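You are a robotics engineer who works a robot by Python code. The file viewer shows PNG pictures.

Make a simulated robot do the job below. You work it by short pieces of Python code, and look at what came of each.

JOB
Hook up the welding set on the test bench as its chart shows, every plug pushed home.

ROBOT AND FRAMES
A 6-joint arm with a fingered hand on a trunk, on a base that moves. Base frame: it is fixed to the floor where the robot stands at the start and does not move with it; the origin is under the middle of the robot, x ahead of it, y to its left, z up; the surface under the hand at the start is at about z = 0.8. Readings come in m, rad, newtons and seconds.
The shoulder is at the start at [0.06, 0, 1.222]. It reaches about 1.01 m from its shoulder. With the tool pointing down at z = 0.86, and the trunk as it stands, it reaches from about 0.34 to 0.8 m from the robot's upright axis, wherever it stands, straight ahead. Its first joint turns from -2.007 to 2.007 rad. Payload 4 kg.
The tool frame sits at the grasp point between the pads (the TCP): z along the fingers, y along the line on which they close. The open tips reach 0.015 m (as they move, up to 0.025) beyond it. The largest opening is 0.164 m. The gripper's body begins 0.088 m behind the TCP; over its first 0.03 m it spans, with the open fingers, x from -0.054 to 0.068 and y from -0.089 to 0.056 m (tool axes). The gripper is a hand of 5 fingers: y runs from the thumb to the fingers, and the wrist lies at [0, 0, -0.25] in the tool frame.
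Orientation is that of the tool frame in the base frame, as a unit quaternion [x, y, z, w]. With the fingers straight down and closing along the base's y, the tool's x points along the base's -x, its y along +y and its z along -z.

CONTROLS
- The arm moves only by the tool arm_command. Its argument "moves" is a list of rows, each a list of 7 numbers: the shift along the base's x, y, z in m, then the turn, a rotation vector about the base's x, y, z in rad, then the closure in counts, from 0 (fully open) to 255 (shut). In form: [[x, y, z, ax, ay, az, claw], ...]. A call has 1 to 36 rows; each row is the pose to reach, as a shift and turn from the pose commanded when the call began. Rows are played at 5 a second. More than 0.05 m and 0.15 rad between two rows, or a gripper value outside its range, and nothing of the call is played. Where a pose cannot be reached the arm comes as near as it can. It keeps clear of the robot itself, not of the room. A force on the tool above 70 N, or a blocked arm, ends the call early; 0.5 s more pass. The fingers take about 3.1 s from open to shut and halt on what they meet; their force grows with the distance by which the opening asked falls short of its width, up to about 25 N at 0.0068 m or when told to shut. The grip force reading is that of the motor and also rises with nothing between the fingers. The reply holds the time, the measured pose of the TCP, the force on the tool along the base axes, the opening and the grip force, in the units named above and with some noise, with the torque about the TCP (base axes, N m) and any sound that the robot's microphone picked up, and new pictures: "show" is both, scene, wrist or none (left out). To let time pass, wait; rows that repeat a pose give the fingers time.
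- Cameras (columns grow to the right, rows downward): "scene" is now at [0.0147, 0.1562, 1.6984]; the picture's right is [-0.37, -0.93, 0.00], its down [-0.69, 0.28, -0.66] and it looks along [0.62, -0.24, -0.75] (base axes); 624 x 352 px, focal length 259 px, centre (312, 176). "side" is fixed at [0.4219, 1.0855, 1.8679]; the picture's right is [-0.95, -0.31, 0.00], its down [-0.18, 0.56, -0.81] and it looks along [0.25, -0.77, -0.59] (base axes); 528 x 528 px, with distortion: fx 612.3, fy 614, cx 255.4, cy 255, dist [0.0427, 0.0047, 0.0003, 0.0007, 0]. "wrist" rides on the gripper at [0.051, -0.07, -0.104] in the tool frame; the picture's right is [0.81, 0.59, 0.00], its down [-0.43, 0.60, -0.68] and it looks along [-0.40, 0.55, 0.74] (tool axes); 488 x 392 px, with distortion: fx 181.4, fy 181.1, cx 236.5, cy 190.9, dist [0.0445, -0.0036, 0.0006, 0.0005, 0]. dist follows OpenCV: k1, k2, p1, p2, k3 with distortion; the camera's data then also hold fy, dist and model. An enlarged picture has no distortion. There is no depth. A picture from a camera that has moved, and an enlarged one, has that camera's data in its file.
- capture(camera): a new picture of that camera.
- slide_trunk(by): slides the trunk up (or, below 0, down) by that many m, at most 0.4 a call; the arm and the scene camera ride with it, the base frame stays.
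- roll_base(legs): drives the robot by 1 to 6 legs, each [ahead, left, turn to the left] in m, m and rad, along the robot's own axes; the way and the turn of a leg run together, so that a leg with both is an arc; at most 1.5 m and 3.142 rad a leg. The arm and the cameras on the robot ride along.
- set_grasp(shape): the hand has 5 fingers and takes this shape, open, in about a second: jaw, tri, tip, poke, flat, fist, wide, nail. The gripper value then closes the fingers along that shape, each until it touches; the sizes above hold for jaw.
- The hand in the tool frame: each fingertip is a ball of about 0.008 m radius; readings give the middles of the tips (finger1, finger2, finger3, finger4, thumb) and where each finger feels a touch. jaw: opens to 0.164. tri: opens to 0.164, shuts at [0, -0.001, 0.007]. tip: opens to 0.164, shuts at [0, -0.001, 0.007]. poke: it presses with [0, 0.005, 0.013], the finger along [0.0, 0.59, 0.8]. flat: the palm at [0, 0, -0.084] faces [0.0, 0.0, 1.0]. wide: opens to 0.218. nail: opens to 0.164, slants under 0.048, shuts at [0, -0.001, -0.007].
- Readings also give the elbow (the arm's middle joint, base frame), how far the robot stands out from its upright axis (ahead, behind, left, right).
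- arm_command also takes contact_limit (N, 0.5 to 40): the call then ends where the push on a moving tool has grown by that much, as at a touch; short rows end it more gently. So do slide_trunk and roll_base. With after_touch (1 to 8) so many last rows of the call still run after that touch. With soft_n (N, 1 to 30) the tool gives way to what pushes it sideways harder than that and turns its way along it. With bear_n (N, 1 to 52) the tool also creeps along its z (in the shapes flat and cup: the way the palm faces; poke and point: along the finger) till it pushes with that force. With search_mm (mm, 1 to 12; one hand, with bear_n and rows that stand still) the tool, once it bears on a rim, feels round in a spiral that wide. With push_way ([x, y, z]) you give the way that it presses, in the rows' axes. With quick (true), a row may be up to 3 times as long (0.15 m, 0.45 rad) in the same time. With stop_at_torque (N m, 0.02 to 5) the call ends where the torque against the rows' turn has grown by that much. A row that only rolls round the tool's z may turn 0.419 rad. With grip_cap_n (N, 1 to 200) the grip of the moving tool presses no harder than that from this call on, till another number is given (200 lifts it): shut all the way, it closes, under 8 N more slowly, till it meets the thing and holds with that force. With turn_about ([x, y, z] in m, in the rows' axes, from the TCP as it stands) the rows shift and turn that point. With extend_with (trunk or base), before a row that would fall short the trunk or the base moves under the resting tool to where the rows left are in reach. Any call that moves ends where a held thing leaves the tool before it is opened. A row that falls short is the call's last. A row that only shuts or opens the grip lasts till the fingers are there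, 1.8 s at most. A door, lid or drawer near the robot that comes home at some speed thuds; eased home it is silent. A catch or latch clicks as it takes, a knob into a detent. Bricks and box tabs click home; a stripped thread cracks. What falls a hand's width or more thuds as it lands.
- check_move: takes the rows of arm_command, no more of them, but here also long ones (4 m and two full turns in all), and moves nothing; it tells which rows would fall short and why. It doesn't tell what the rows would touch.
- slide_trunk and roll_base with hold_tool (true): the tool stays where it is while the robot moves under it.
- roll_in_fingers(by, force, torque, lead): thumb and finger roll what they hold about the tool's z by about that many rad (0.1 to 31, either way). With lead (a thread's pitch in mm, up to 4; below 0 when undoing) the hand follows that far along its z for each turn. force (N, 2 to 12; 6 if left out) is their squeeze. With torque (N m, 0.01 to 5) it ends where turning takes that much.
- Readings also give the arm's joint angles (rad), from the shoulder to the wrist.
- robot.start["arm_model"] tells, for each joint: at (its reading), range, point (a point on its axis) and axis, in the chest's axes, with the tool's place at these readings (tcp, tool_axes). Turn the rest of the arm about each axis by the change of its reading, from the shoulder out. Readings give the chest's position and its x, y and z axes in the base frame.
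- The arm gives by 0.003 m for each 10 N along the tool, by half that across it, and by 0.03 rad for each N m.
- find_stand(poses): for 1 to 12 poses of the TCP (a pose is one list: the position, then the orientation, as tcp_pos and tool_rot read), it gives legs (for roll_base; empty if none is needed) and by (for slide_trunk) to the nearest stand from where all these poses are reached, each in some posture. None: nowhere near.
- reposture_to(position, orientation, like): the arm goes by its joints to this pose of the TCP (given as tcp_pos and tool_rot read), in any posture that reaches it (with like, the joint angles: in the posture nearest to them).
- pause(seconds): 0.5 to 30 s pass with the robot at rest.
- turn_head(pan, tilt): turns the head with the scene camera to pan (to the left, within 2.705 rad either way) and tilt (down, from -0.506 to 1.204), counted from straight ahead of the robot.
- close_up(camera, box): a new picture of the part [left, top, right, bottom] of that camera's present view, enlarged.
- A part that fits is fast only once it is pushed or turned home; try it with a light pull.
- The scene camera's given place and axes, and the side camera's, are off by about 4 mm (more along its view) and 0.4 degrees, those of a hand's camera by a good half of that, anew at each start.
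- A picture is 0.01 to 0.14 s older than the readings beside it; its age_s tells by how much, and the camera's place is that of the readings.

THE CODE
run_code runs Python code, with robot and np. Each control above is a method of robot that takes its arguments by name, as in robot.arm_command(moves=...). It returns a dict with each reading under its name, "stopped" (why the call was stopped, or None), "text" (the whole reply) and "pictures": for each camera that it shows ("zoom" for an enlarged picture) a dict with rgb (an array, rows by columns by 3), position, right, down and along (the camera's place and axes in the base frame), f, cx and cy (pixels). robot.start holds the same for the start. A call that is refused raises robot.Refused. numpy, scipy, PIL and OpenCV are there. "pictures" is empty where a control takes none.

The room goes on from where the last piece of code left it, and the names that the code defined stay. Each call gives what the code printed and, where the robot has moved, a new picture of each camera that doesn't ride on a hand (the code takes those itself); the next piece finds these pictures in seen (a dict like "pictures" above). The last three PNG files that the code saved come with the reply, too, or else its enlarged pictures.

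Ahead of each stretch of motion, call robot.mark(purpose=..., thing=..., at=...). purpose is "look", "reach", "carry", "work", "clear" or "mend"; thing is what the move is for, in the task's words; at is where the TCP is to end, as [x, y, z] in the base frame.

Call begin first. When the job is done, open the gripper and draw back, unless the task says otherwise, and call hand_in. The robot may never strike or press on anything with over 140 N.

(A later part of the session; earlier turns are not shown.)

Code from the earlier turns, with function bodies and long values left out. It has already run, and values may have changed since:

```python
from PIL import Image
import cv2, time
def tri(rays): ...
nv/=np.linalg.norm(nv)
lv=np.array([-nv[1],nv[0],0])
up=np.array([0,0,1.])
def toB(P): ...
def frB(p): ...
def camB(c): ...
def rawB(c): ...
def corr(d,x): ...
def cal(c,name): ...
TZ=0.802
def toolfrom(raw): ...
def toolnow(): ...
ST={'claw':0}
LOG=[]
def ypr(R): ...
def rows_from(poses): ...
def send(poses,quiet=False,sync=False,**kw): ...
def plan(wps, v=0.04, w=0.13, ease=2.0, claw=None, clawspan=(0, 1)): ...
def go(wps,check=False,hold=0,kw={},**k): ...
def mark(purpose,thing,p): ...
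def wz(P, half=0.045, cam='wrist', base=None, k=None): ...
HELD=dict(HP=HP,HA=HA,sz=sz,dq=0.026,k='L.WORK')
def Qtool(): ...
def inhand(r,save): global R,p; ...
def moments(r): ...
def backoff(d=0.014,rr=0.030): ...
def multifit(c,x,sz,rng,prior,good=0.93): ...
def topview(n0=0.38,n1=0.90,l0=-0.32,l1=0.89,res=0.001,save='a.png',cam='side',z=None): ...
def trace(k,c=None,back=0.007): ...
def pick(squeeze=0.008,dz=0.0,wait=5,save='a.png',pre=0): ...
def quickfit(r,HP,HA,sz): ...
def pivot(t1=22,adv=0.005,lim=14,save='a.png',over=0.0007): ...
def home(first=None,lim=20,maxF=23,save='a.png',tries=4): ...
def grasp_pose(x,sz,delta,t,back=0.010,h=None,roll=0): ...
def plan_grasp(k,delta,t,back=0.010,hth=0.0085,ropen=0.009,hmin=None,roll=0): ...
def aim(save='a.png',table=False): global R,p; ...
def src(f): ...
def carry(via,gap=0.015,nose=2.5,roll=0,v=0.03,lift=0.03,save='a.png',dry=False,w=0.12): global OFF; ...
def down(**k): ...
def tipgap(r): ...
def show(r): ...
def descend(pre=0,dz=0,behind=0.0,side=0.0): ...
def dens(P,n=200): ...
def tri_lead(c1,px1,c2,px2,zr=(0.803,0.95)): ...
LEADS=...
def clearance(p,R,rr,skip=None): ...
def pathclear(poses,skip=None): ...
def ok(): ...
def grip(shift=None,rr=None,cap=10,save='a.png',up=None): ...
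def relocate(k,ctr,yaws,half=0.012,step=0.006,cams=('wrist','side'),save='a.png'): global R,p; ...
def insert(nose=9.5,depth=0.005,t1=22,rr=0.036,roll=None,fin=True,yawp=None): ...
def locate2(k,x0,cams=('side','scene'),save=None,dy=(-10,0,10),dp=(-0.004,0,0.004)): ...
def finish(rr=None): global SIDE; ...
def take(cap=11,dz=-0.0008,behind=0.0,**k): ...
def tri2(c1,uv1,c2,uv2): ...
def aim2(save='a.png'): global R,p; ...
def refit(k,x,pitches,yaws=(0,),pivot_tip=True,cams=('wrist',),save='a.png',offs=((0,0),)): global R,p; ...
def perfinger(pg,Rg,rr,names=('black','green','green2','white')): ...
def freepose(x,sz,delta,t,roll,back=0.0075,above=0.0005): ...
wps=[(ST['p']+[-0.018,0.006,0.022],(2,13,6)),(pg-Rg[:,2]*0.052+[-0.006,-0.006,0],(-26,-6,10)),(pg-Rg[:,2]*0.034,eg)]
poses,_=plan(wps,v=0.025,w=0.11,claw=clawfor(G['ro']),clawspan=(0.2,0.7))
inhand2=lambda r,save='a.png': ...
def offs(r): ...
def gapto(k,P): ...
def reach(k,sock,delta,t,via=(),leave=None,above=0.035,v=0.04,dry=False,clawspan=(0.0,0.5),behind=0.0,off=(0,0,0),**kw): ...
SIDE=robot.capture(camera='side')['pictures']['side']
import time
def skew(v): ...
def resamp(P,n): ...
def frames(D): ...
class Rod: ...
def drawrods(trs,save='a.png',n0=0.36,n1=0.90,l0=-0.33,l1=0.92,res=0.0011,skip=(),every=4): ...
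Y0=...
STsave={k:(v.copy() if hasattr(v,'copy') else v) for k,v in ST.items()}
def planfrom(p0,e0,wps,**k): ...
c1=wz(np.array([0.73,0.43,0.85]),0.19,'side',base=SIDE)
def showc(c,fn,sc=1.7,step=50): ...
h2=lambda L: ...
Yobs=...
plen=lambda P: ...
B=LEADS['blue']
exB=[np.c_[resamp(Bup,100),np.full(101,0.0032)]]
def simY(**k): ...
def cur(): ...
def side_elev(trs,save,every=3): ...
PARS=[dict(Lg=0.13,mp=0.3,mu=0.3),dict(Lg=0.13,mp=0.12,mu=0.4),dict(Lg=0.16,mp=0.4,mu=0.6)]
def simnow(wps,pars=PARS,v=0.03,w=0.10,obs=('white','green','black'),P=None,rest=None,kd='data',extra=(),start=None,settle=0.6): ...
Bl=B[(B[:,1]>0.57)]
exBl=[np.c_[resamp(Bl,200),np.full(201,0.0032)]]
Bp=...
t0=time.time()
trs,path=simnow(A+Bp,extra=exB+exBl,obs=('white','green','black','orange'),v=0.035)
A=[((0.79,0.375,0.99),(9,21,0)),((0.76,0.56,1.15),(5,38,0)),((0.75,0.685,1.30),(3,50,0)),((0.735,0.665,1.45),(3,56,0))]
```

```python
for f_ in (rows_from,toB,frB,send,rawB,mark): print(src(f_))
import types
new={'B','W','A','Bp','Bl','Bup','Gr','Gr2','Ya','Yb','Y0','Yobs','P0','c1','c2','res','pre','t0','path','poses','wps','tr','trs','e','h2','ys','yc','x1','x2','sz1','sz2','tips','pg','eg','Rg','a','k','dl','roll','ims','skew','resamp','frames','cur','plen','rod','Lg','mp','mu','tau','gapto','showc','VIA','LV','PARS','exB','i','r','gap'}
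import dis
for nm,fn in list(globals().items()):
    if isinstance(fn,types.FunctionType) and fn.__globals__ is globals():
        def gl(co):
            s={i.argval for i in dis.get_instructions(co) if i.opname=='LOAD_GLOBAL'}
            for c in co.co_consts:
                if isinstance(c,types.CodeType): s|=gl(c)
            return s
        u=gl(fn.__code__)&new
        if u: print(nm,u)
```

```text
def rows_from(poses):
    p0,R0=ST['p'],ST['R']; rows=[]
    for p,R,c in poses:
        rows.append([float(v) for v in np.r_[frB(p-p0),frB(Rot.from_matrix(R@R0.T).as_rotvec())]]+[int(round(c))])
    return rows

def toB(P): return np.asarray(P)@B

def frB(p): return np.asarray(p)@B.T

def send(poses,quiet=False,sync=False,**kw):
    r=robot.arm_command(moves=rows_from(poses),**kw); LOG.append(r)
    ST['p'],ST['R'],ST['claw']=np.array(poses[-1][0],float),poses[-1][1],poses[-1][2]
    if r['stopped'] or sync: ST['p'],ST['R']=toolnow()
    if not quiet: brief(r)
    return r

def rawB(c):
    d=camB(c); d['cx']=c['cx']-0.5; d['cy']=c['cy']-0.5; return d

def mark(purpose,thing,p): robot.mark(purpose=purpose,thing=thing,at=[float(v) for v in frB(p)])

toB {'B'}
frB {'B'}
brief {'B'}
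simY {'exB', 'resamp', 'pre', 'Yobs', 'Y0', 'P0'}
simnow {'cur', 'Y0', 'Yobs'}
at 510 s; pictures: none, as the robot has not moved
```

```python
BLUEP=B.copy()
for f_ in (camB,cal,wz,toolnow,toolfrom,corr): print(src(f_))
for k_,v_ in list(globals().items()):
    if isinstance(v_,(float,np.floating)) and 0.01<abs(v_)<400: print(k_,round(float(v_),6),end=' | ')
print()
for k_,v_ in list(globals().items()):
    if isinstance(v_,np.ndarray) and v_.dtype.kind=='f' and v_.shape in((3,),(2,),(3,3),(2,2)) and abs(np.linalg.norm(v_.reshape(-1,v_.shape[-1])[0])-1)<1e-6: print(k_,v_.tolist())
print(LOG[-1]['tcp_pos'],LOG[-1]['tool_rot'],ST['p'])
```

```text
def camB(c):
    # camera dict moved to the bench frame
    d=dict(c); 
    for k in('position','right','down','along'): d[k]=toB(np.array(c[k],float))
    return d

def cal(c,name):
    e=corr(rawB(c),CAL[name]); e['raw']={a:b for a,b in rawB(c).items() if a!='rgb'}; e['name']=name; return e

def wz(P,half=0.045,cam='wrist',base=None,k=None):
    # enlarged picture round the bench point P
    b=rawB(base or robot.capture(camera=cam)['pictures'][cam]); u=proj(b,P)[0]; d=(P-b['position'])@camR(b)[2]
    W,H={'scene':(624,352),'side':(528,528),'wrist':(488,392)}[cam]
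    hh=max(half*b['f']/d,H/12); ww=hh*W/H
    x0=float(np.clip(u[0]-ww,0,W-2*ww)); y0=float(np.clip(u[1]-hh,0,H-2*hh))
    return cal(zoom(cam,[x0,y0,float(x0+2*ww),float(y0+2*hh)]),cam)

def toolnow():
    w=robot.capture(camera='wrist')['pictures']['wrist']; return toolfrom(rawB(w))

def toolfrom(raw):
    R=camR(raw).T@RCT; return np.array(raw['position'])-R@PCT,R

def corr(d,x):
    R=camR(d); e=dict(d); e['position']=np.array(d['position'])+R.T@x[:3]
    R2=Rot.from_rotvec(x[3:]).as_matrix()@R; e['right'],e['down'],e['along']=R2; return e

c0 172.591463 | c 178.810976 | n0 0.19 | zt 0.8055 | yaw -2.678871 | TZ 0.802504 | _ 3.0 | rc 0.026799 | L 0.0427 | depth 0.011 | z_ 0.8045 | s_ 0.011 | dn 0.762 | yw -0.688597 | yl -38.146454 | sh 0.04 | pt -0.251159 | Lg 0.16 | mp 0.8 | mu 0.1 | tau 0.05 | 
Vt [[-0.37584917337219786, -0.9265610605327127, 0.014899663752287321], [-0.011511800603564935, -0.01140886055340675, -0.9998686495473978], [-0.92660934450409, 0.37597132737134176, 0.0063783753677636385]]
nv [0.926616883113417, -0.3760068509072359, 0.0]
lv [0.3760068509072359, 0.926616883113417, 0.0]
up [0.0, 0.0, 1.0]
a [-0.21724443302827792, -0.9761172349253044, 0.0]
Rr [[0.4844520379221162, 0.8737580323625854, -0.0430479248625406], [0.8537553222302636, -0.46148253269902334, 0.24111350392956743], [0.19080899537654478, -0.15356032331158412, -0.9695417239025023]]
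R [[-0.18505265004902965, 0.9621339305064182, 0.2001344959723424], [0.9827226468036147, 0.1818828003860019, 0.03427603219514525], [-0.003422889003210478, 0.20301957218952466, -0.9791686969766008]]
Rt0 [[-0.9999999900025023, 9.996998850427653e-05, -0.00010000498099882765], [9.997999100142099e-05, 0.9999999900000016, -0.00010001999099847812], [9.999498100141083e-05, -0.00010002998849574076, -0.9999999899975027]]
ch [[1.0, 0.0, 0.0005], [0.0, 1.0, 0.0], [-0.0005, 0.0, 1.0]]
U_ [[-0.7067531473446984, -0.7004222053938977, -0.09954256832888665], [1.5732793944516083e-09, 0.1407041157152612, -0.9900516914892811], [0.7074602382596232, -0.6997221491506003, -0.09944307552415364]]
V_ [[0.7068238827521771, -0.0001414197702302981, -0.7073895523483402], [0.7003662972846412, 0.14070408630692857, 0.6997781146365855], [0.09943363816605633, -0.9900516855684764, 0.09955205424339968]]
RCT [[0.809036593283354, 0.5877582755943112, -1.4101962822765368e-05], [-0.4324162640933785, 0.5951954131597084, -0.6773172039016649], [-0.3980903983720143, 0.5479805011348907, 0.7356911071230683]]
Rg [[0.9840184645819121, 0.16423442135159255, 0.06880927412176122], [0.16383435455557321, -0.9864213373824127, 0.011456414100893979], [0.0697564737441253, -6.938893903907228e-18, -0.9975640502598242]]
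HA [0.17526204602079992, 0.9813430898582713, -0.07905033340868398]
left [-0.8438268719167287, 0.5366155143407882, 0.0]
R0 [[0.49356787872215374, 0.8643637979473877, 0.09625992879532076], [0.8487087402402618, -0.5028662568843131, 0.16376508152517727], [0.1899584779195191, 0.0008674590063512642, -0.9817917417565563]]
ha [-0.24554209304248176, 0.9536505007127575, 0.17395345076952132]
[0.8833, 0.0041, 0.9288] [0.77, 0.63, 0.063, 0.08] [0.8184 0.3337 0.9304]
at 510 s; pictures: none, as the robot has not moved
```

```python
B=np.stack([nv,lv,up],1); BENCH=B.copy()
print(toB(SIDE['position'])-c1['raw']['position'], toB(LOG[-1]['tcp_pos']))
wps=[(np.array(a),e) for a,e in A]; poses,_=plan(wps,v=0.032,w=0.10); print(len(poses),pathclear(poses)); print(robot.check_move(moves=rows_from(poses))['text'])
trs,path=simnow(A,extra=exB,obs=('white','green','black','orange'),v=0.032)
for i in range(0,len(trs[0]),2): print(i,np.round(path[min(i,len(path)-1)][0],2),*[np.round(tr[i,-1],3) for tr in trs],'bight',np.round(trs[0][i,16],2))
```

```text
[0. 0. 0.] [0.8169 0.3359 0.9288]
24 {'unit': (19, 0), 'white': (38, 0)}
every row is in reach
fingertips at the last pose, as now bent (base frame): [[0.939, 0.455, 1.425], [0.95, 0.349, 1.461], [0.94, 0.323, 1.46], [0.867, 0.245, 1.425], [0.923, 0.344, 1.426]]
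0 [0.82 0.33 0.93] [0.676 0.309 0.812] [0.676 0.309 0.812] [0.676 0.309 0.812] bight [0.74 0.57 0.83]
2 [0.81 0.35 0.95] [0.66  0.293 0.813] [0.646 0.286 0.813] [0.665 0.3   0.813] bight [0.75 0.57 0.81]
4 [0.79 0.38 1.  ] [0.645 0.283 0.812] [0.64  0.284 0.813] [0.655 0.292 0.812] bight [0.74 0.58 0.82]
6 [0.78 0.43 1.04] [0.64  0.281 0.812] [0.633 0.283 0.812] [0.647 0.285 0.812] bight [0.72 0.59 0.83]
8 [0.77 0.48 1.08] [0.637 0.281 0.812] [0.629 0.282 0.813] [0.646 0.284 0.811] bight [0.7  0.6  0.84]
10 [0.76 0.53 1.12] [0.632 0.281 0.812] [0.623 0.283 0.813] [0.646 0.283 0.81 ] bight [0.71 0.6  0.85]
12 [0.76 0.57 1.16] [0.632 0.283 0.81 ] [0.623 0.284 0.811] [0.646 0.284 0.809] bight [0.7  0.6  0.88]
14 [0.76 0.62 1.2 ] [0.643 0.324 0.81 ] [0.645 0.359 0.81 ] [0.653 0.325 0.81 ] bight [0.7  0.63 0.92]
16 [0.75 0.66 1.24] [0.67  0.424 0.809] [0.667 0.44  0.81 ] [0.673 0.428 0.81 ] bight [0.71 0.71 0.97]
18 [0.75 0.68 1.3 ] [0.682 0.488 0.811] [0.681 0.501 0.812] [0.684 0.496 0.812] bight [0.71 0.74 1.02]
20 [0.74 0.68 1.36] [0.693 0.549 0.813] [0.703 0.591 0.813] [0.697 0.589 0.813] bight [0.71 0.74 1.08]
22 [0.74 0.67 1.42] [0.714 0.68  0.828] [0.721 0.68  0.843] [0.714 0.712 0.848] bight [0.71 0.75 1.14]
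24 [0.74 0.66 1.45] [0.716 0.703 0.861] [0.708 0.623 0.881] [0.705 0.663 0.88 ] bight [0.71 0.76 1.18]
26 [0.74 0.66 1.45] [0.702 0.627 0.863] [0.703 0.603 0.884] [0.697 0.612 0.886] bight [0.7  0.73 1.17]
at 510 s; pictures: scene, side
```

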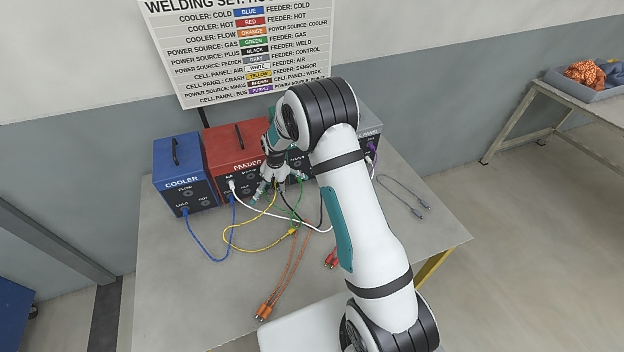

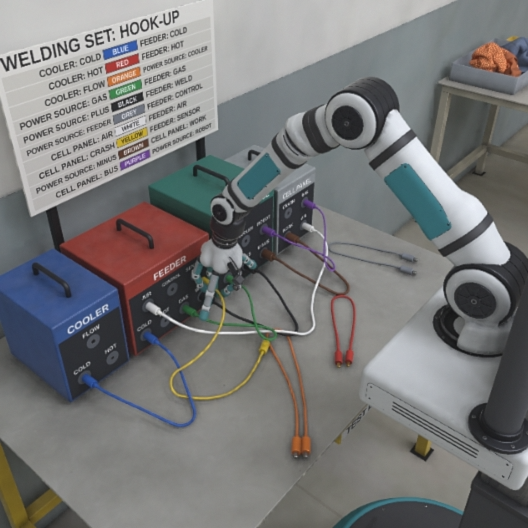

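```python
A=[((0.79,0.375,0.99),(9,21,0)),((0.762,0.55,1.15),(6,38,0)),((0.755,0.665,1.29),(5,50,0)),((0.74,0.63,1.44),(5,56,0))]
wps=[(np.array(a),e) for a,e in A]
mark('mend','yellow lead, hooked round the blue lead',np.array(A[-1][0]))
r=go(wps,v=0.028,w=0.10,check=True,hold=2); print(offs(r))
SIDE=robot.capture(camera='side')['pictures']['side']
c1=wz(np.array([0.72,0.58,0.92]),0.22,'side',base=SIDE); c2=wz(np.array([0.72,0.58,0.90]),0.19,'scene')
showc(c1,'a.png',1.6); showc(c2,'b.png',1.6)
```

```text
t 515.6 p [0.7386 0.6311 1.4386] ytr [ 5.2 55.7 -0.2] F [ 0.9 -0.9 -0.7] w 0.0313 g 0.1 | mean force: [-0.13, 0.11, -0.27] ; touch: [-, [0.0099, 0.0174, 0.0069], [-0.009, 0.0193, 0.0065], -, -] ; joints allow a turn about the tool's z of: [1.92, -4.014]
[ 0.1 -1. ]
at 519 s; pictures: scene, side, a.png, b.png
```

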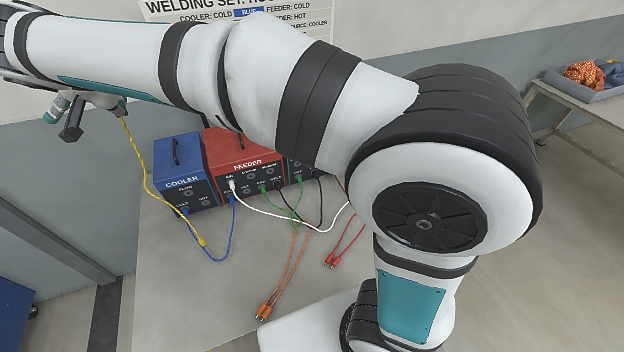

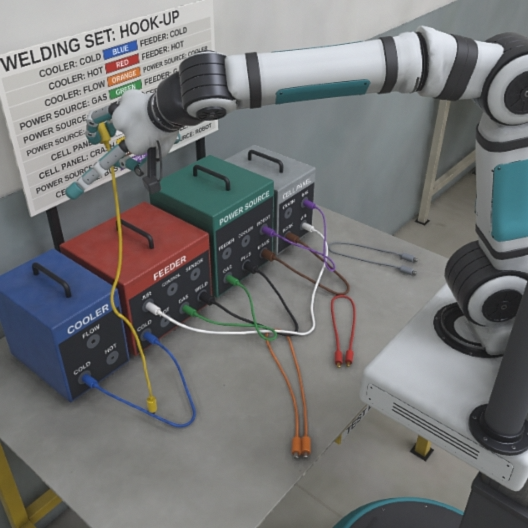

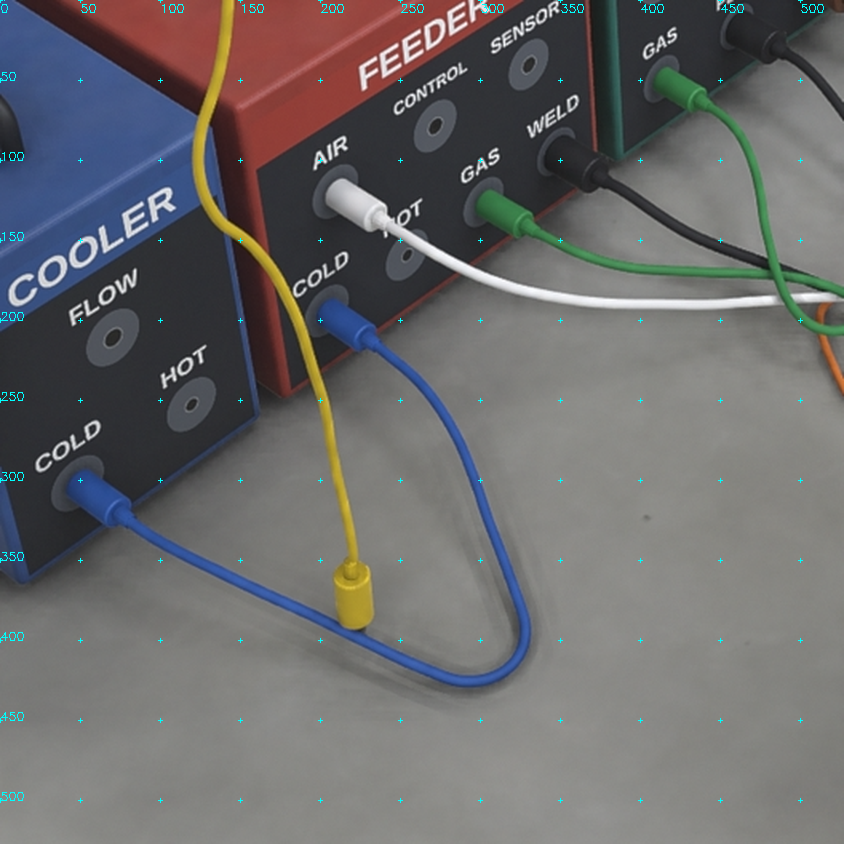

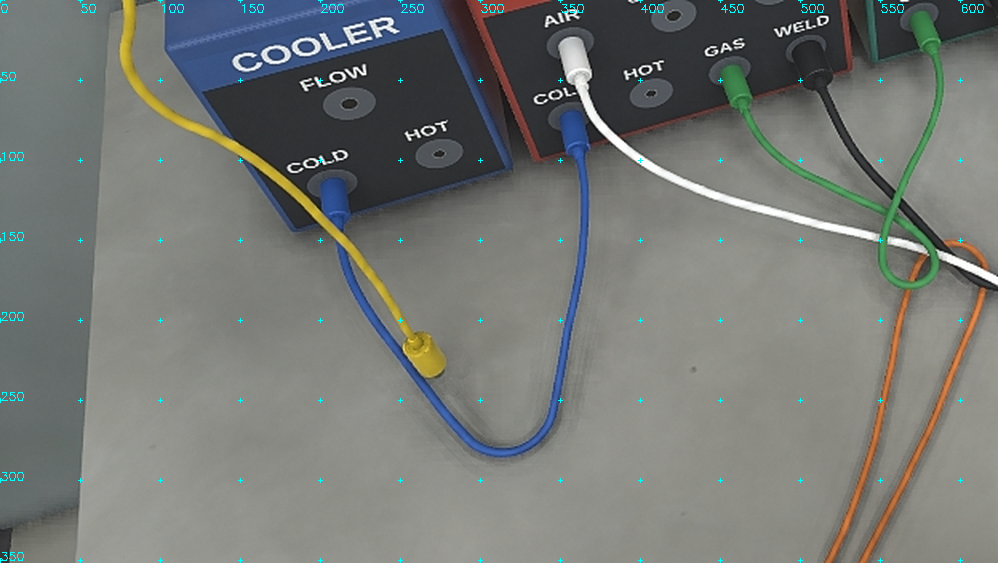

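```python
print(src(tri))
s16=lambda L:np.array(L,float)/1.6
hs=s16([(228,5),(215,80),(200,150),(208,200),(235,232),(275,275),(305,345),(326,420),(338,490),(352,560),(354,620)])
hc=s16([(128,5),(127,60),(150,100),(200,130),(260,165),(320,215),(370,275),(412,338),(430,368)])
Hh=tri_lead(c1,hs,c2,[hc],zr=(0.803,1.4)); print(np.round(Hh,3))
sp0=(STsave['p'],tuple(ypr(STsave['R'])))
for k in (dict(Lg=0.13,mp=0.3,mu=0.3),dict(Lg=0.13,mp=0.6,mu=0.3),dict(Lg=0.11,mp=0.6,mu=0.2),dict(Lg=0.16,mp=1.2,mu=0.3)):
    trs,path=simnow(A,pars=[dict(k,tau=0.3)],extra=exB,obs=('white','green','black','orange'),v=0.028,start=sp0,settle=2); X=trs[0][-1]; print(k,np.round(X[[10,13,15,16,17,19,22,26,31,32]],3).tolist())
```

```text
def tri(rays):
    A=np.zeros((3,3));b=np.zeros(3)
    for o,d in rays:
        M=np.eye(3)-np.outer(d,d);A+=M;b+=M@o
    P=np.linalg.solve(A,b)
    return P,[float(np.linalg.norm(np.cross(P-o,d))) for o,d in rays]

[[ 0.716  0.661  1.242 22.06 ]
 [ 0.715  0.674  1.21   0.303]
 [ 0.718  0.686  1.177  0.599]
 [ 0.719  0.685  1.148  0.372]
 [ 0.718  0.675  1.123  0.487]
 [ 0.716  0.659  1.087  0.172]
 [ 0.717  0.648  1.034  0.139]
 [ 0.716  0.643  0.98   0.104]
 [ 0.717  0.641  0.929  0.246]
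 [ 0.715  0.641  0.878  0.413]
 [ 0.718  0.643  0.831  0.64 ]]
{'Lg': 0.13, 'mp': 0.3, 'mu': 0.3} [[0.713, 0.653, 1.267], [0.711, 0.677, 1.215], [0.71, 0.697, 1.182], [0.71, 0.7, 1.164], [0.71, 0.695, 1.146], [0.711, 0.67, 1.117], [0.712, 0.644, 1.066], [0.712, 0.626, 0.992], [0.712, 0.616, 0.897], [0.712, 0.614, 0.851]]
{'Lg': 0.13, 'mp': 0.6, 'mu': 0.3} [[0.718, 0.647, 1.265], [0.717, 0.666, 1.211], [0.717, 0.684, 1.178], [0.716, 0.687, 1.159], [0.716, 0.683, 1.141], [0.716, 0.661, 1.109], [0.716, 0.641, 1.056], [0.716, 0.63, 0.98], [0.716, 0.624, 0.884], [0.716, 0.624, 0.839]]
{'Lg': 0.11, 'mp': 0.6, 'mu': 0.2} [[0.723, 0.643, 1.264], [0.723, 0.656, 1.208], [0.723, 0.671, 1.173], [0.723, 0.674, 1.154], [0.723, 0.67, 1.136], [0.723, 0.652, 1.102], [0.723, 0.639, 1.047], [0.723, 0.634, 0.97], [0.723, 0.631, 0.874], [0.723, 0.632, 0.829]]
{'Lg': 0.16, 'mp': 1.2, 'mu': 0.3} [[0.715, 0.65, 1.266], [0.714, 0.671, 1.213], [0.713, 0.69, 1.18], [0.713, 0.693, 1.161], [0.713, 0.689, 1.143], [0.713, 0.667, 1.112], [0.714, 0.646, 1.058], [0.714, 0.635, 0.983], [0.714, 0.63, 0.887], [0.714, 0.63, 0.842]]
at 519 s; pictures: none, as the robot has not moved
```

```python
import copy
PARS=[dict(Lg=0.13,mp=0.65,mu=0.22,tau=0.15),dict(Lg=0.15,mp=1.0,mu=0.4,tau=0.15),dict(Lg=0.115,mp=0.45,mu=0.3,tau=0.15)]
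for k in PARS:
    tr,e,_=simY(**k); print(k,'err %.0f'%(e.mean()*1000),np.round(tr[-1][-1],3))
pathA=planfrom(sp0[0],sp0[1],[(np.array(a),e) for a,e in A],v=0.028,w=0.10); HANG=[]
for k in PARS:
    rod=Rod(Yobs,'data',rest=Y0,**k); rod.setobs(('white','green','black','orange'),extra=exB); rod.run(pathA,None,None,settle=2); rod.V*=0; rod.setobs(('white','green','black','orange','blue')); HANG.append(rod)
def simfrom(rods,wps,v=0.03,w=0.10,start=None):
    p0,e0=cur() if start is None else start; path=planfrom(p0,e0,[(np.array(a,float),e) for a,e in wps],v=v,w=w); out=[]
    for rod in rods:
        rd=copy.deepcopy(rod); out.append(rd.run(path,None,None,ref=1,settle=0.6)); X=out[-1][-1]; d=X[-1]-X[-2]; print('   end',np.round(X[-1],3),'yaw %.0f'%np.degrees(np.arctan2(d[1],d[0])),'bight',np.round(X[16],2),'nmin %.2f'%out[-1][:,-1,0].min())
    return out,path
END=[((0.775,0.365,0.965),(6,16,0)),((0.818,0.334,0.93),(10.0,11.8,0))]
C1=[((0.63,0.58,1.465),(5,54,0)),((0.57,0.50,1.40),(5,48,0)),((0.62,0.53,1.22),(5,40,0)),((0.70,0.48,1.06),(0,28,0))]+END
trs,path=simfrom(HANG,C1); print(len(path),robot.check_move(moves=rows_from(path[1:37]))['text'][:300]); drawrods(trs,'a.png')
```

```text
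{'Lg': 0.13, 'mp': 0.65, 'mu': 0.22, 'tau': 0.15} err 28 [0.651 0.258 0.811]
{'Lg': 0.15, 'mp': 1.0, 'mu': 0.4, 'tau': 0.15} err 155 [0.731 0.513 0.811]
{'Lg': 0.115, 'mp': 0.45, 'mu': 0.3, 'tau': 0.15} err 63 [0.569 0.401 0.812]
   end [0.518 0.39  0.812] yaw -145 bight [0.79 0.55 0.81] nmin 0.52
   end [0.521 0.513 0.811] yaw -171 bight [0.84 0.54 0.81] nmin 0.52
   end [0.505 0.499 0.812] yaw -165 bight [0.82 0.55 0.81] nmin 0.50
32 would fall short: row 7, 8, 9, 10, 11, 12, 13, 14 (row 7: joint 2 at its end (1 is at the shoulder); short by 0.033 m and 0.017 rad; another posture of the arm reaches the last pose; with extend_with the robot looks for a place from which the rows are in reach)
fingertips at the last pose, as now be
at 523 s; pictures: scene, side, a.png
```

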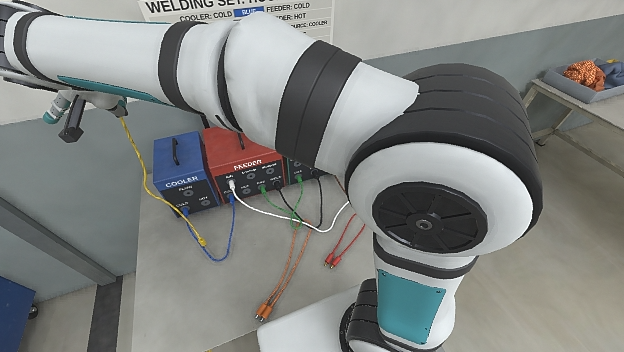

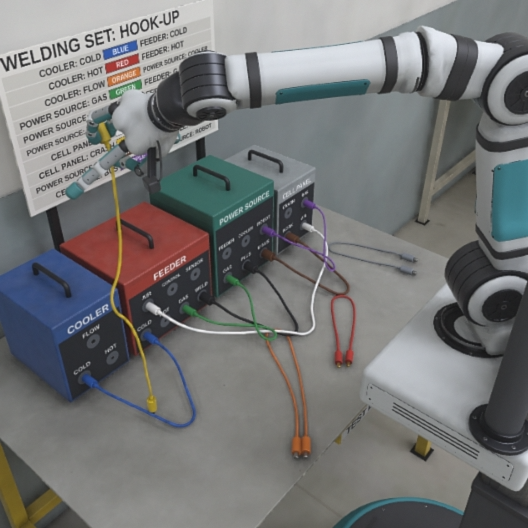

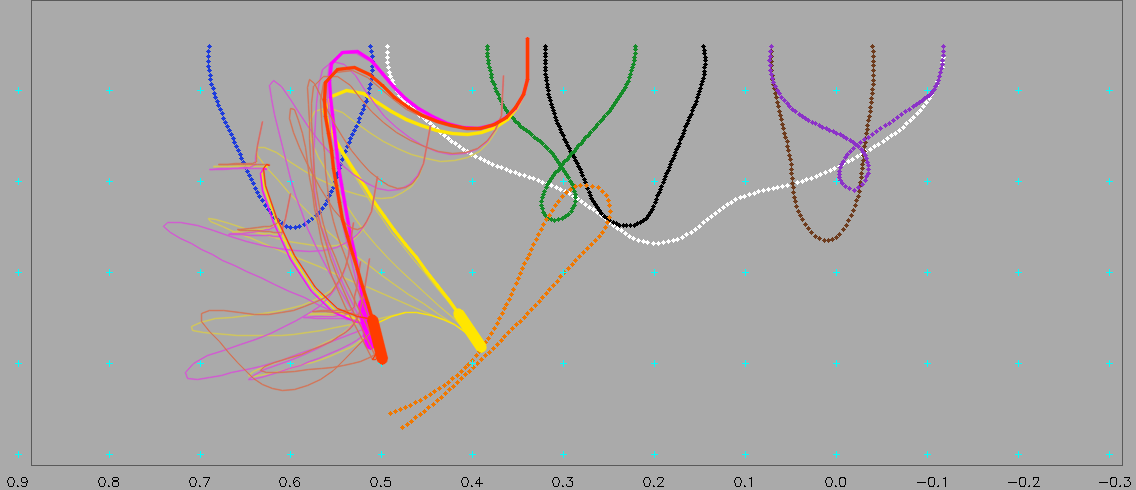

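```python
PARS=[dict(Lg=0.13,mp=0.65,mu=0.22,tau=0.15),dict(Lg=0.14,mp=0.8,mu=0.2,tau=0.15),dict(Lg=0.125,mp=0.6,mu=0.3,tau=0.15)]
HANG=[]
for k in PARS:
    rod=Rod(Yobs,'data',rest=Y0,**k); rod.setobs(('white','green','black','orange'),extra=exB); rod.run(pathA,None,None,settle=2); rod.V*=0; rod.setobs(('white','green','black','orange','blue')); HANG.append(rod)
C2=[((0.68,0.55,1.46),(5,50,0)),((0.635,0.46,1.41),(5,42,0)),((0.62,0.52,1.26),(5,34,0)),((0.64,0.52,1.10),(0,26,0)),((0.70,0.44,1.0),(0,20,0))]+END
C3=[((0.66,0.60,1.46),(5,50,0)),((0.60,0.56,1.41),(5,42,0)),((0.60,0.57,1.26),(5,34,0)),((0.62,0.50,1.10),(0,26,0)),((0.69,0.42,1.0),(0,20,0))]+END
for C,fn in((C2,'a.png'),(C3,'b.png')):
    trs,path=simfrom(HANG,C); print(len(path),robot.check_move(moves=rows_from(path[1:37]))['text'][:200]); drawrods(trs,fn)
```

```text
end [0.635 0.25  0.812] yaw -86 bight [0.7  0.55 0.82] nmin 0.60
   end [0.671 0.264 0.811] yaw -76 bight [0.72 0.56 0.82] nmin 0.60
   end [0.543 0.378 0.812] yaw -132 bight [0.8  0.56 0.81] nmin 0.54
32 would fall short: row 7, 8, 9, 10, 11 (row 7: joint 2 at its end (1 is at the shoulder); short by 0.022 m and 0.017 rad; another posture of the arm reaches the last pose; with extend_with the robot lo
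   end [0.831 0.278 0.812] yaw -18 bight [0.6  0.46 0.81] nmin 0.55
   end [0.808 0.243 0.812] yaw -35 bight [0.61 0.48 0.81] nmin 0.55
   end [0.531 0.575 0.812] yaw 122 bight [0.59 0.3  0.81] nmin 0.53
31 every row is in reach
fingertips at the last pose, as now bent (base frame): [[0.869, 0.12, 0.931], [0.904, 0.013, 0.927], [0.898, -0.014, 0.926], [0.823, -0.098, 0.931], [0.862, 0.008, 0.918]]
at 531 s; pictures: scene, side, a.png, b.png
```

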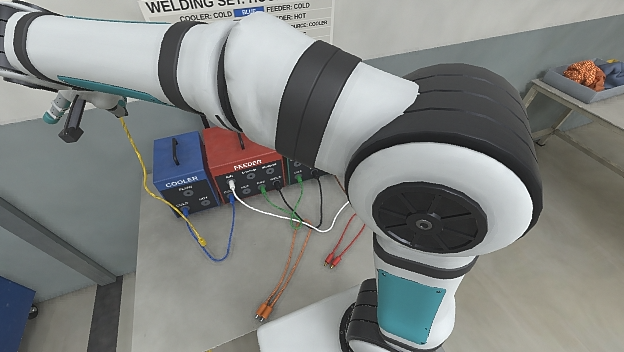

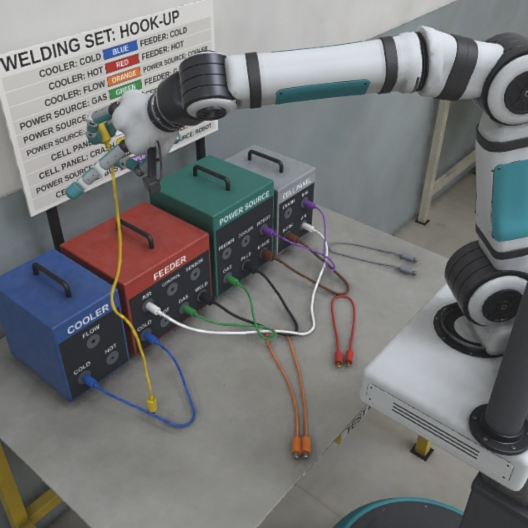

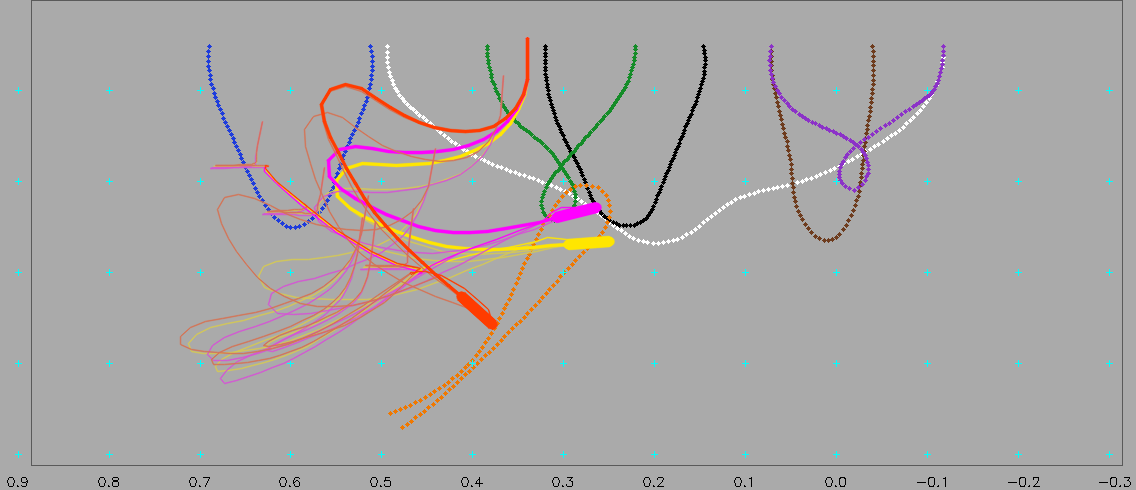

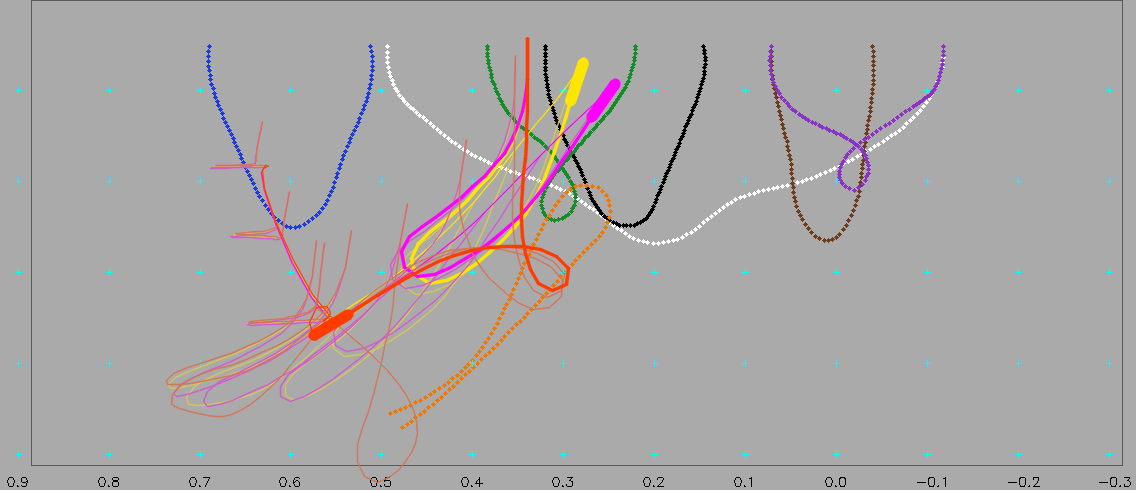

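```python
exO=[np.c_[resamp(LEADS['orange'],400)+[0,0,0.004],np.full(401,0.004)]]
for rod in HANG: rod.setobs(('white','green','black','blue'),extra=exO); rod.ko=1500
C4=[((0.68,0.58,1.46),(5,48,0)),((0.62,0.53,1.41),(5,40,0)),((0.64,0.56,1.26),(5,34,0)),((0.69,0.52,1.10),(0,26,0)),((0.73,0.44,1.0),(0,20,0))]+END
C5=[((0.68,0.58,1.46),(5,48,0)),((0.62,0.53,1.41),(5,40,0)),((0.65,0.60,1.26),(-10,34,0)),((0.68,0.56,1.08),(-30,26,0)),((0.72,0.45,0.99),(-15,20,0))]+END
C6=[((0.69,0.57,1.46),(5,48,0)),((0.645,0.50,1.41),(5,40,0)),((0.66,0.55,1.26),(5,34,0)),((0.68,0.53,1.10),(0,26,0)),((0.72,0.44,1.0),(0,20,0))]+END
for C,fn in((C4,'a.png'),(C5,'b.png'),(C6,'c.png')):
    trs,path=simfrom(HANG,C); print(len(path),robot.check_move(moves=rows_from(path[1:37]))['text'][:100]); drawrods(trs,fn,l0=0.0)
```

```text
end [0.523 0.402 0.812] yaw -144 bight [0.8  0.55 0.81] nmin 0.52
   end [0.554 0.383 0.812] yaw -137 bight [0.82 0.55 0.81] nmin 0.55
   end [0.522 0.509 0.812] yaw -151 bight [0.83 0.55 0.81] nmin 0.52
30 every row is in reach
fingertips at the last pose, as now bent (base frame): [[0.869, 0.12, 0.931], 
   end [0.49  0.459 0.812] yaw -164 bight [0.8  0.55 0.81] nmin 0.49
   end [0.494 0.431 0.812] yaw -159 bight [0.79 0.55 0.81] nmin 0.49
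   end [0.529 0.517 0.812] yaw -153 bight [0.84 0.55 0.81] nmin 0.53
32 every row is in reach
fingertips at the last pose, as now bent (base frame): [[0.869, 0.12, 0.931], 
   end [0.589 0.364 0.813] yaw -103 bight [0.8  0.56 0.81] nmin 0.59
   end [0.614 0.352 0.813] yaw -94 bight [0.81 0.56 0.81] nmin 0.60
   end [0.535 0.446 0.812] yaw -131 bight [0.81 0.56 0.81] nmin 0.54
31 every row is in reach
fingertips at the last pose, as now bent (base frame): [[0.869, 0.12, 0.931],
at 543 s; pictures: scene, side, a.png, b.png, c.png
```

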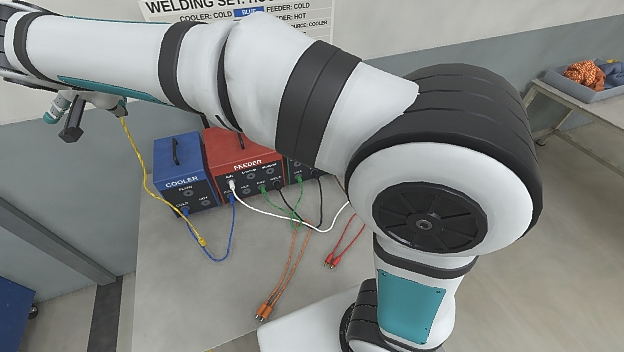

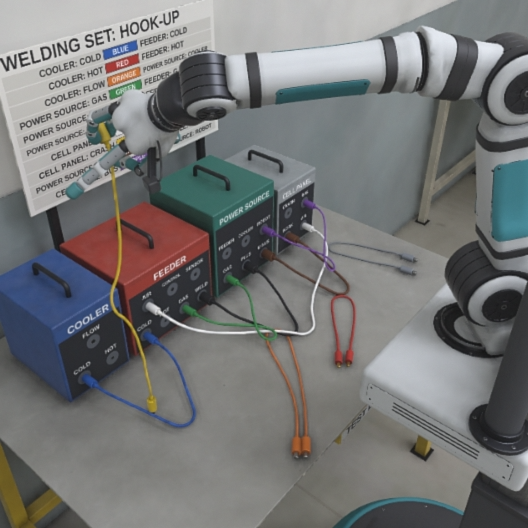

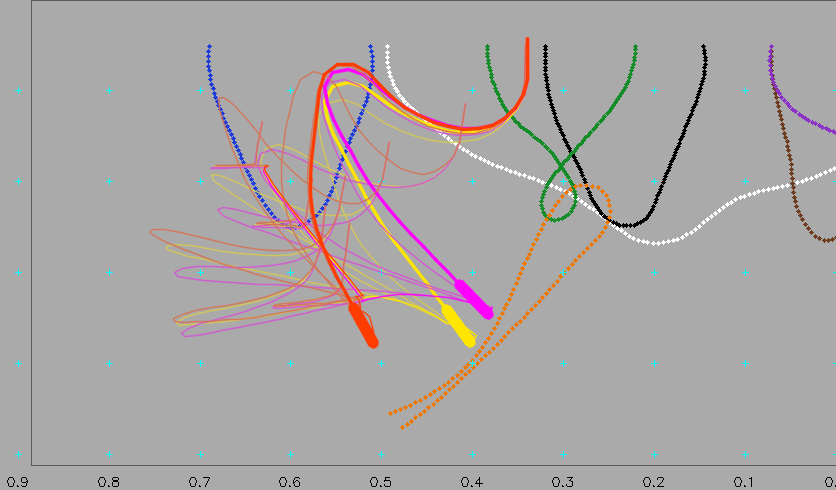

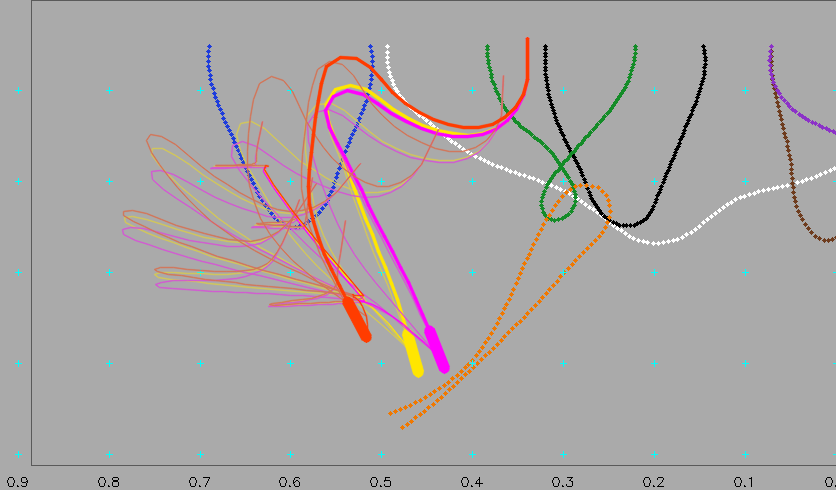

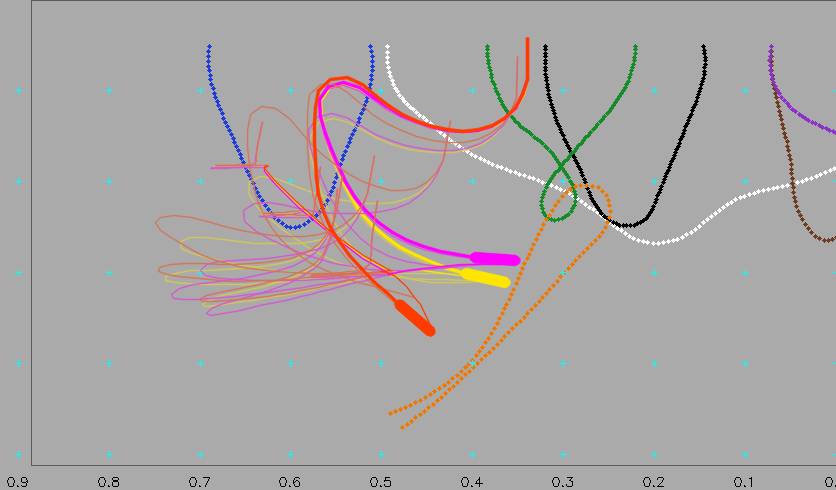

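```python
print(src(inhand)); print(HELD['HP'],HELD['HA']); keepH=dict(HELD); inhand(LOG[-1],'a.png')
```

```text
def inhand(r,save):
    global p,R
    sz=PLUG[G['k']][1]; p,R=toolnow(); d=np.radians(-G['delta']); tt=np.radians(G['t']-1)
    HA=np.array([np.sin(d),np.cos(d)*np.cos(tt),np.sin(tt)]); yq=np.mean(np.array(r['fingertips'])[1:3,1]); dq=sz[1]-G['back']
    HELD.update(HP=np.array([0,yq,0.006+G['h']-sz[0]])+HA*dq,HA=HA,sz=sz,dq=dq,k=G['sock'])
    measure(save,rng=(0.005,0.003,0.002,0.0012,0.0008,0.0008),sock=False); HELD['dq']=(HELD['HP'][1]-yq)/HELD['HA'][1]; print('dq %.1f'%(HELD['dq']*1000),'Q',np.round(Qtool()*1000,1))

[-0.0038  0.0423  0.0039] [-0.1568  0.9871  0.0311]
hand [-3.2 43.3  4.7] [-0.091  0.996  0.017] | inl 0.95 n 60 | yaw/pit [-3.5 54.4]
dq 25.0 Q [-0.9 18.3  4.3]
at 548 s; pictures: a.png
```

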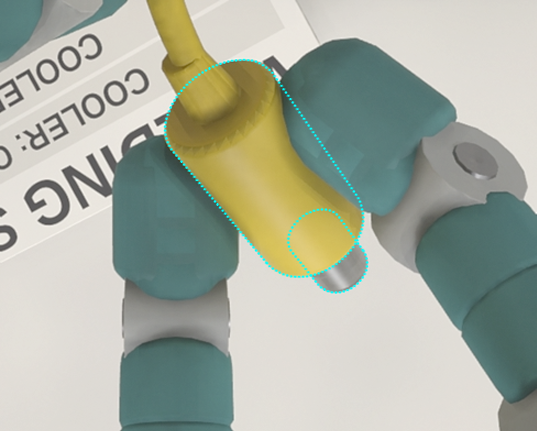

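```python
VIA=[((0.695,0.575,1.468),(5,48,0)),((0.645,0.50,1.415),(5,40,0)),((0.66,0.55,1.26),(5,34,0)),((0.68,0.53,1.10),(0,26,0)),((0.72,0.44,1.0),(0,20,0)),((0.775,0.365,0.965),(3,16,0))]
r=carry(VIA,nose=10,gap=0.010,v=0.029,w=0.10,lift=0,save='c.png'); print(offs(r))
SIDE=robot.capture(camera='side')['pictures']['side']; topview(0.38,0.90,0.1,0.89,0.0007,save='a.png')
```

```text
31 end [0.8191 0.3365 0.9312] [ 5.3 11.   0. ] {'unit': (16, 27), 'white': (28, 27)}
t 559.2 p [0.8174 0.3386 0.9293] ytr [ 5.5 10.9 -0.3] F [ 0.1  0.3 -0.2] w 0.0313 g 0.1 | touch: [-, [0.0089, 0.0179, 0.0062], [-0.0105, 0.0201, 0.0071], -, -] ; joints allow a turn about the tool's z of: [2.967, -2.967]
[[0.0144, 0.0179, 0.006], [-0.0145, 0.0182, 0.007]]
hand [-2.7 42.4  3.7] [-0.095  0.995  0.022] | inl 0.96 n 45 | yaw/pit [-0.2  9.5]
OFF [-0.4 -0.5 -0.1] sd [0.1 0.  0. ] {'F.SENSOR': (83, 0.14), 'F.COLD': (19, 0.21), 'F.HOT': (48, 0.1), 'F.GAS': (66, 0.07), 'F.WELD': (21, 0.04), 'P.FEEDER': (123, 0.14), 'P.GAS': (51, 0.21)}
   -> tip-S [-12.8   2.7  -1.4]
dq 24.5
[0.2 0.1]
at 567 s; pictures: scene, side, c.png, a.png
```

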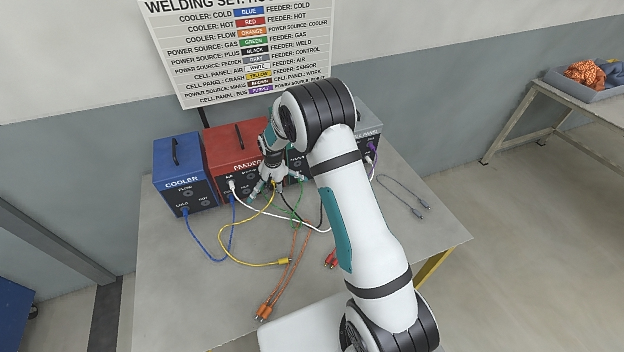

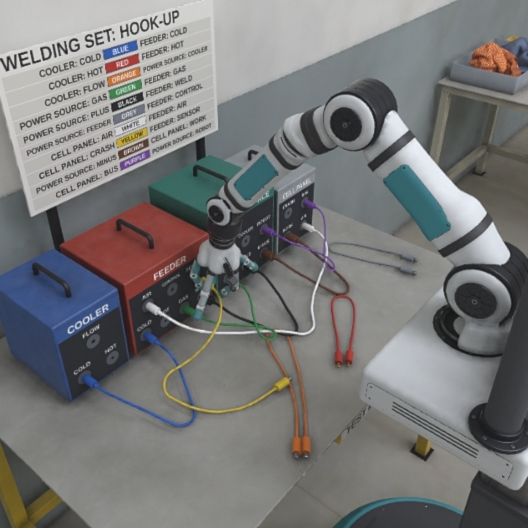

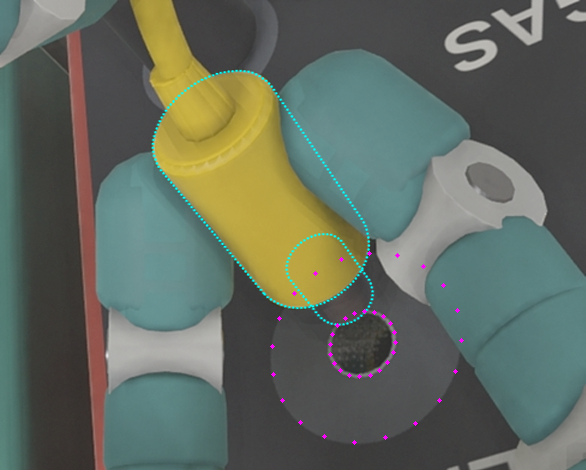

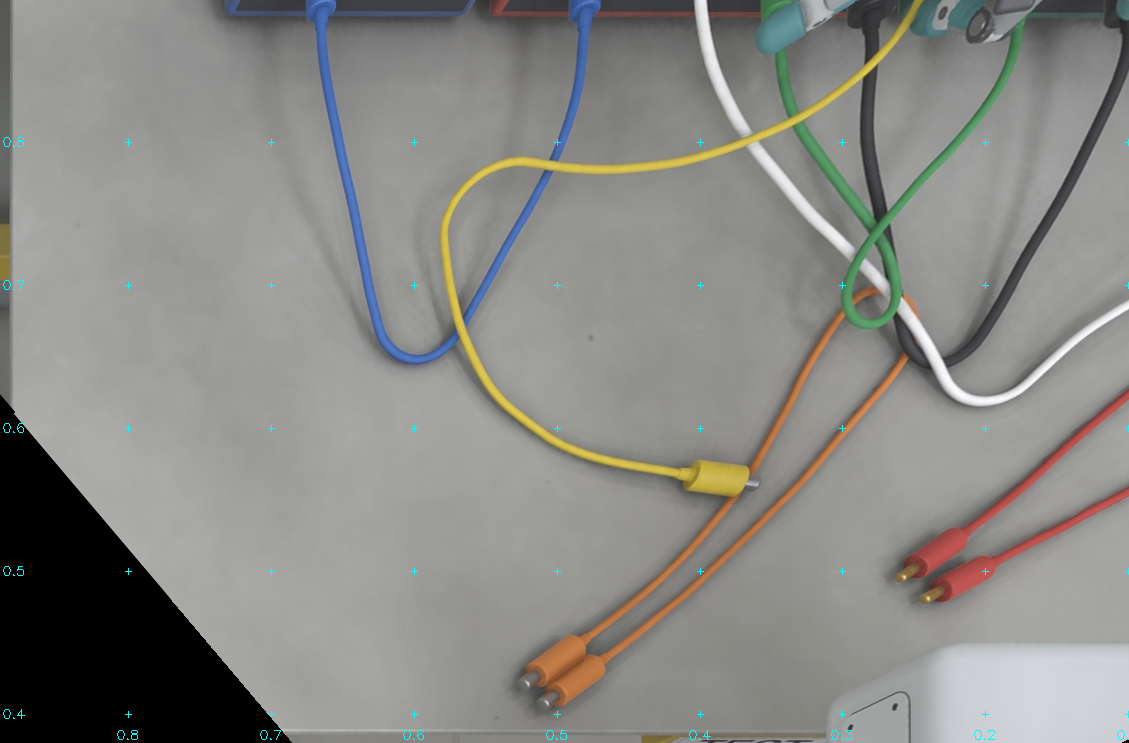

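```python
insert(nose=9.5,depth=0.005,t1=22)
```

```text
t 568.1 p [0.8274 0.3349 0.9308] ytr [ 5.3 10.9 -0.1] F [-0.6  0.5 -1. ] w 0.028 g 0.0 | touch: [-, [0.0092, 0.0176, 0.0067], [-0.0099, 0.0179, 0.0069], -, -] ; joints allow a turn about the tool's z of: [2.967, -2.967]
hand [-2.8 42.1  3.5] [-0.11   0.994  0.02 ] | inl 1.00 n 51 | yaw/pit [-1.1  9.6]
OFF [-0.5 -0.8 -0.5] sd [0.1 0.  0.1] {'F.SENSOR': (64, 0.15), 'F.COLD': (25, 0.33), 'F.HOT': (51, 0.1), 'F.GAS': (66, 0.12), 'F.WELD': (25, 0.05), 'P.FEEDER': (81, 0.29), 'P.GAS': (44, 0.19)}
   -> tip-S [-2.9 -1.8 -0.4]
knuckle room 7.0
t 573.0 p [0.8338 0.3367 0.9312] ytr [ 5.3 10.8 -0.1] F [-4.2  0.6 -0.3] w 0.0279 g 0.1 | touch: [-, [0.0094, 0.0175, 0.0062], [-0.0094, 0.0174, 0.0063], -, -] ; joints allow a turn about the tool's z of: [2.967, -2.967]
[[0.0136, 0.0177, 0.0063], [-0.0135, 0.0163, 0.006]]
OFF [-0.2 -0.2  0.6] sd [0.1 0.  0.1] {'F.CONTROL': (18, 0.14), 'F.SENSOR': (71, 0.13), 'F.COLD': (18, 0.18), 'F.HOT': (58, 0.14), 'F.GAS': (66, 0.08), 'F.WELD': (23, 0.04), 'P.FEEDER': (25, 0.08), 'P.GAS': (31, 0.23)}
hand [-3.9 42.2  3.9] [-0.116  0.993 -0.03 ] | inl 0.98 n 50 | face gap 8.2, axis at panel [-0.2 -0.8] yaw/pit [-1.4 12.3]
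t 574.8 p [0.8374 0.3357 0.9331] ytr [ 5.3 21.3  0. ] F [-6.   0.6 -4.4] w 0.0294 g 0.0 | touch: [-, [0.0089, 0.0159, 0.0059], [-0.0103, 0.017, 0.0068], -, -] ; joints allow a turn about the tool's z of: [2.967, -2.967]
[[0.0131, 0.0157, 0.0056], [-0.0135, 0.0163, 0.006]]
   moment at socket [ 0.   -0.01  0.  ]
OFF [ 0.6 -0.8 -0.3] sd [0.1 0.  0.1] {'F.CONTROL': (35, 0.14), 'F.SENSOR': (26, 0.16), 'F.HOT': (103, 0.14), 'F.GAS': (66, 0.1), 'F.WELD': (32, 0.16), 'P.FEEDER': (21, 0.25)}
hand [-2.5 39.3 11.2] [-0.056  0.952  0.301] | inl 1.00 n 41 | face gap 5.4, axis at panel [-0.4 -0.1] yaw/pit [2.2 3.6]
t 576.3 p [0.8448 0.3371 0.934 ] ytr [ 5.1 21.1  0. ] F [-11.1  -0.5  -2.6] w 0.0284 g 0.1 | touch: [-, [0.0089, 0.0144, 0.0046], [-0.0096, 0.016, 0.0056], -, -] ; joints allow a turn about the tool's z of: [2.967, -2.967] ; heard: snap
[[0.0131, 0.0157, 0.0056], [-0.0146, 0.0149, 0.005]]
   moment at socket [0.01 0.07 0.01]
OFF [0.5 0.1 0.7] sd [0.1 0.  0.1] {'F.CONTROL': (66, 0.13), 'F.SENSOR': (20, 0.06), 'F.HOT': (90, 0.07), 'F.GAS': (65, 0.07), 'F.WELD': (26, 0.09)}
hand [-3.4 37.4 11. ] [-0.095  0.941  0.324] | inl 1.00 n 43 | face gap -0.2, axis at panel [-0.1 -0.2] yaw/pit [-0.4  2.1]
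t 578.6 p [0.8301 0.3361 0.9376] ytr [ 5.  21.5  0. ] F [ 1.  -2.2 -2.1] w 0.056 g 0.1 | mean force: [-2.14, -0.76, -5.43] ; touch: [-, [0.0074, 0.0354, 0.0108], [-0.0105, 0.0351, 0.014], -, -] ; joints allow a turn about the tool's z of: [2.967, -2.967]
[[0.0124, 0.034, 0.0061], [-0.0148, 0.0324, 0.0063]]
579.1 [[0.014, 0.0297, 0.0066], [-0.0148, 0.032, 0.0075]] [ 3.4 -1.2 -0.6] True False
580.0 [[0.019, 0.0266, 0.0055], [-0.0154, 0.0274, 0.0053]] [ 0.4 -1.5  0.7] True False
580.5 [[0.0205, 0.0275, 0.0065], [-0.0201, 0.0282, 0.0061]] [-0.6 -0.3  0. ] False False
OFF [-0.7 -0.9  0.7] sd [0.1 0.  0. ] {'F.AIR': (14, 0.1), 'F.CONTROL': (71, 0.15), 'F.SENSOR': (30, 0.18), 'F.HOT': (131, 0.17), 'F.GAS': (65, 0.11), 'F.WELD': (43, 0.1), 'P.FEEDER': (123, 0.11), 'P.GAS': (51, 0.3)}
F.SENSOR face-S [-0.8  0.4  0.1] [-2.6  2.8] inl 1.00 n 83
13 ['L.WORK', 'P.MINUS', 'F.COLD', 'C.COLD', 'L.AIR', 'F.AIR', 'P.ROBOT', 'L.BUS', 'F.WELD', 'P.PLUS', 'F.GAS', 'P.GAS', 'F.SENSOR']
at 580 s; pictures: scene, side, c.png, b.png, a.png
```

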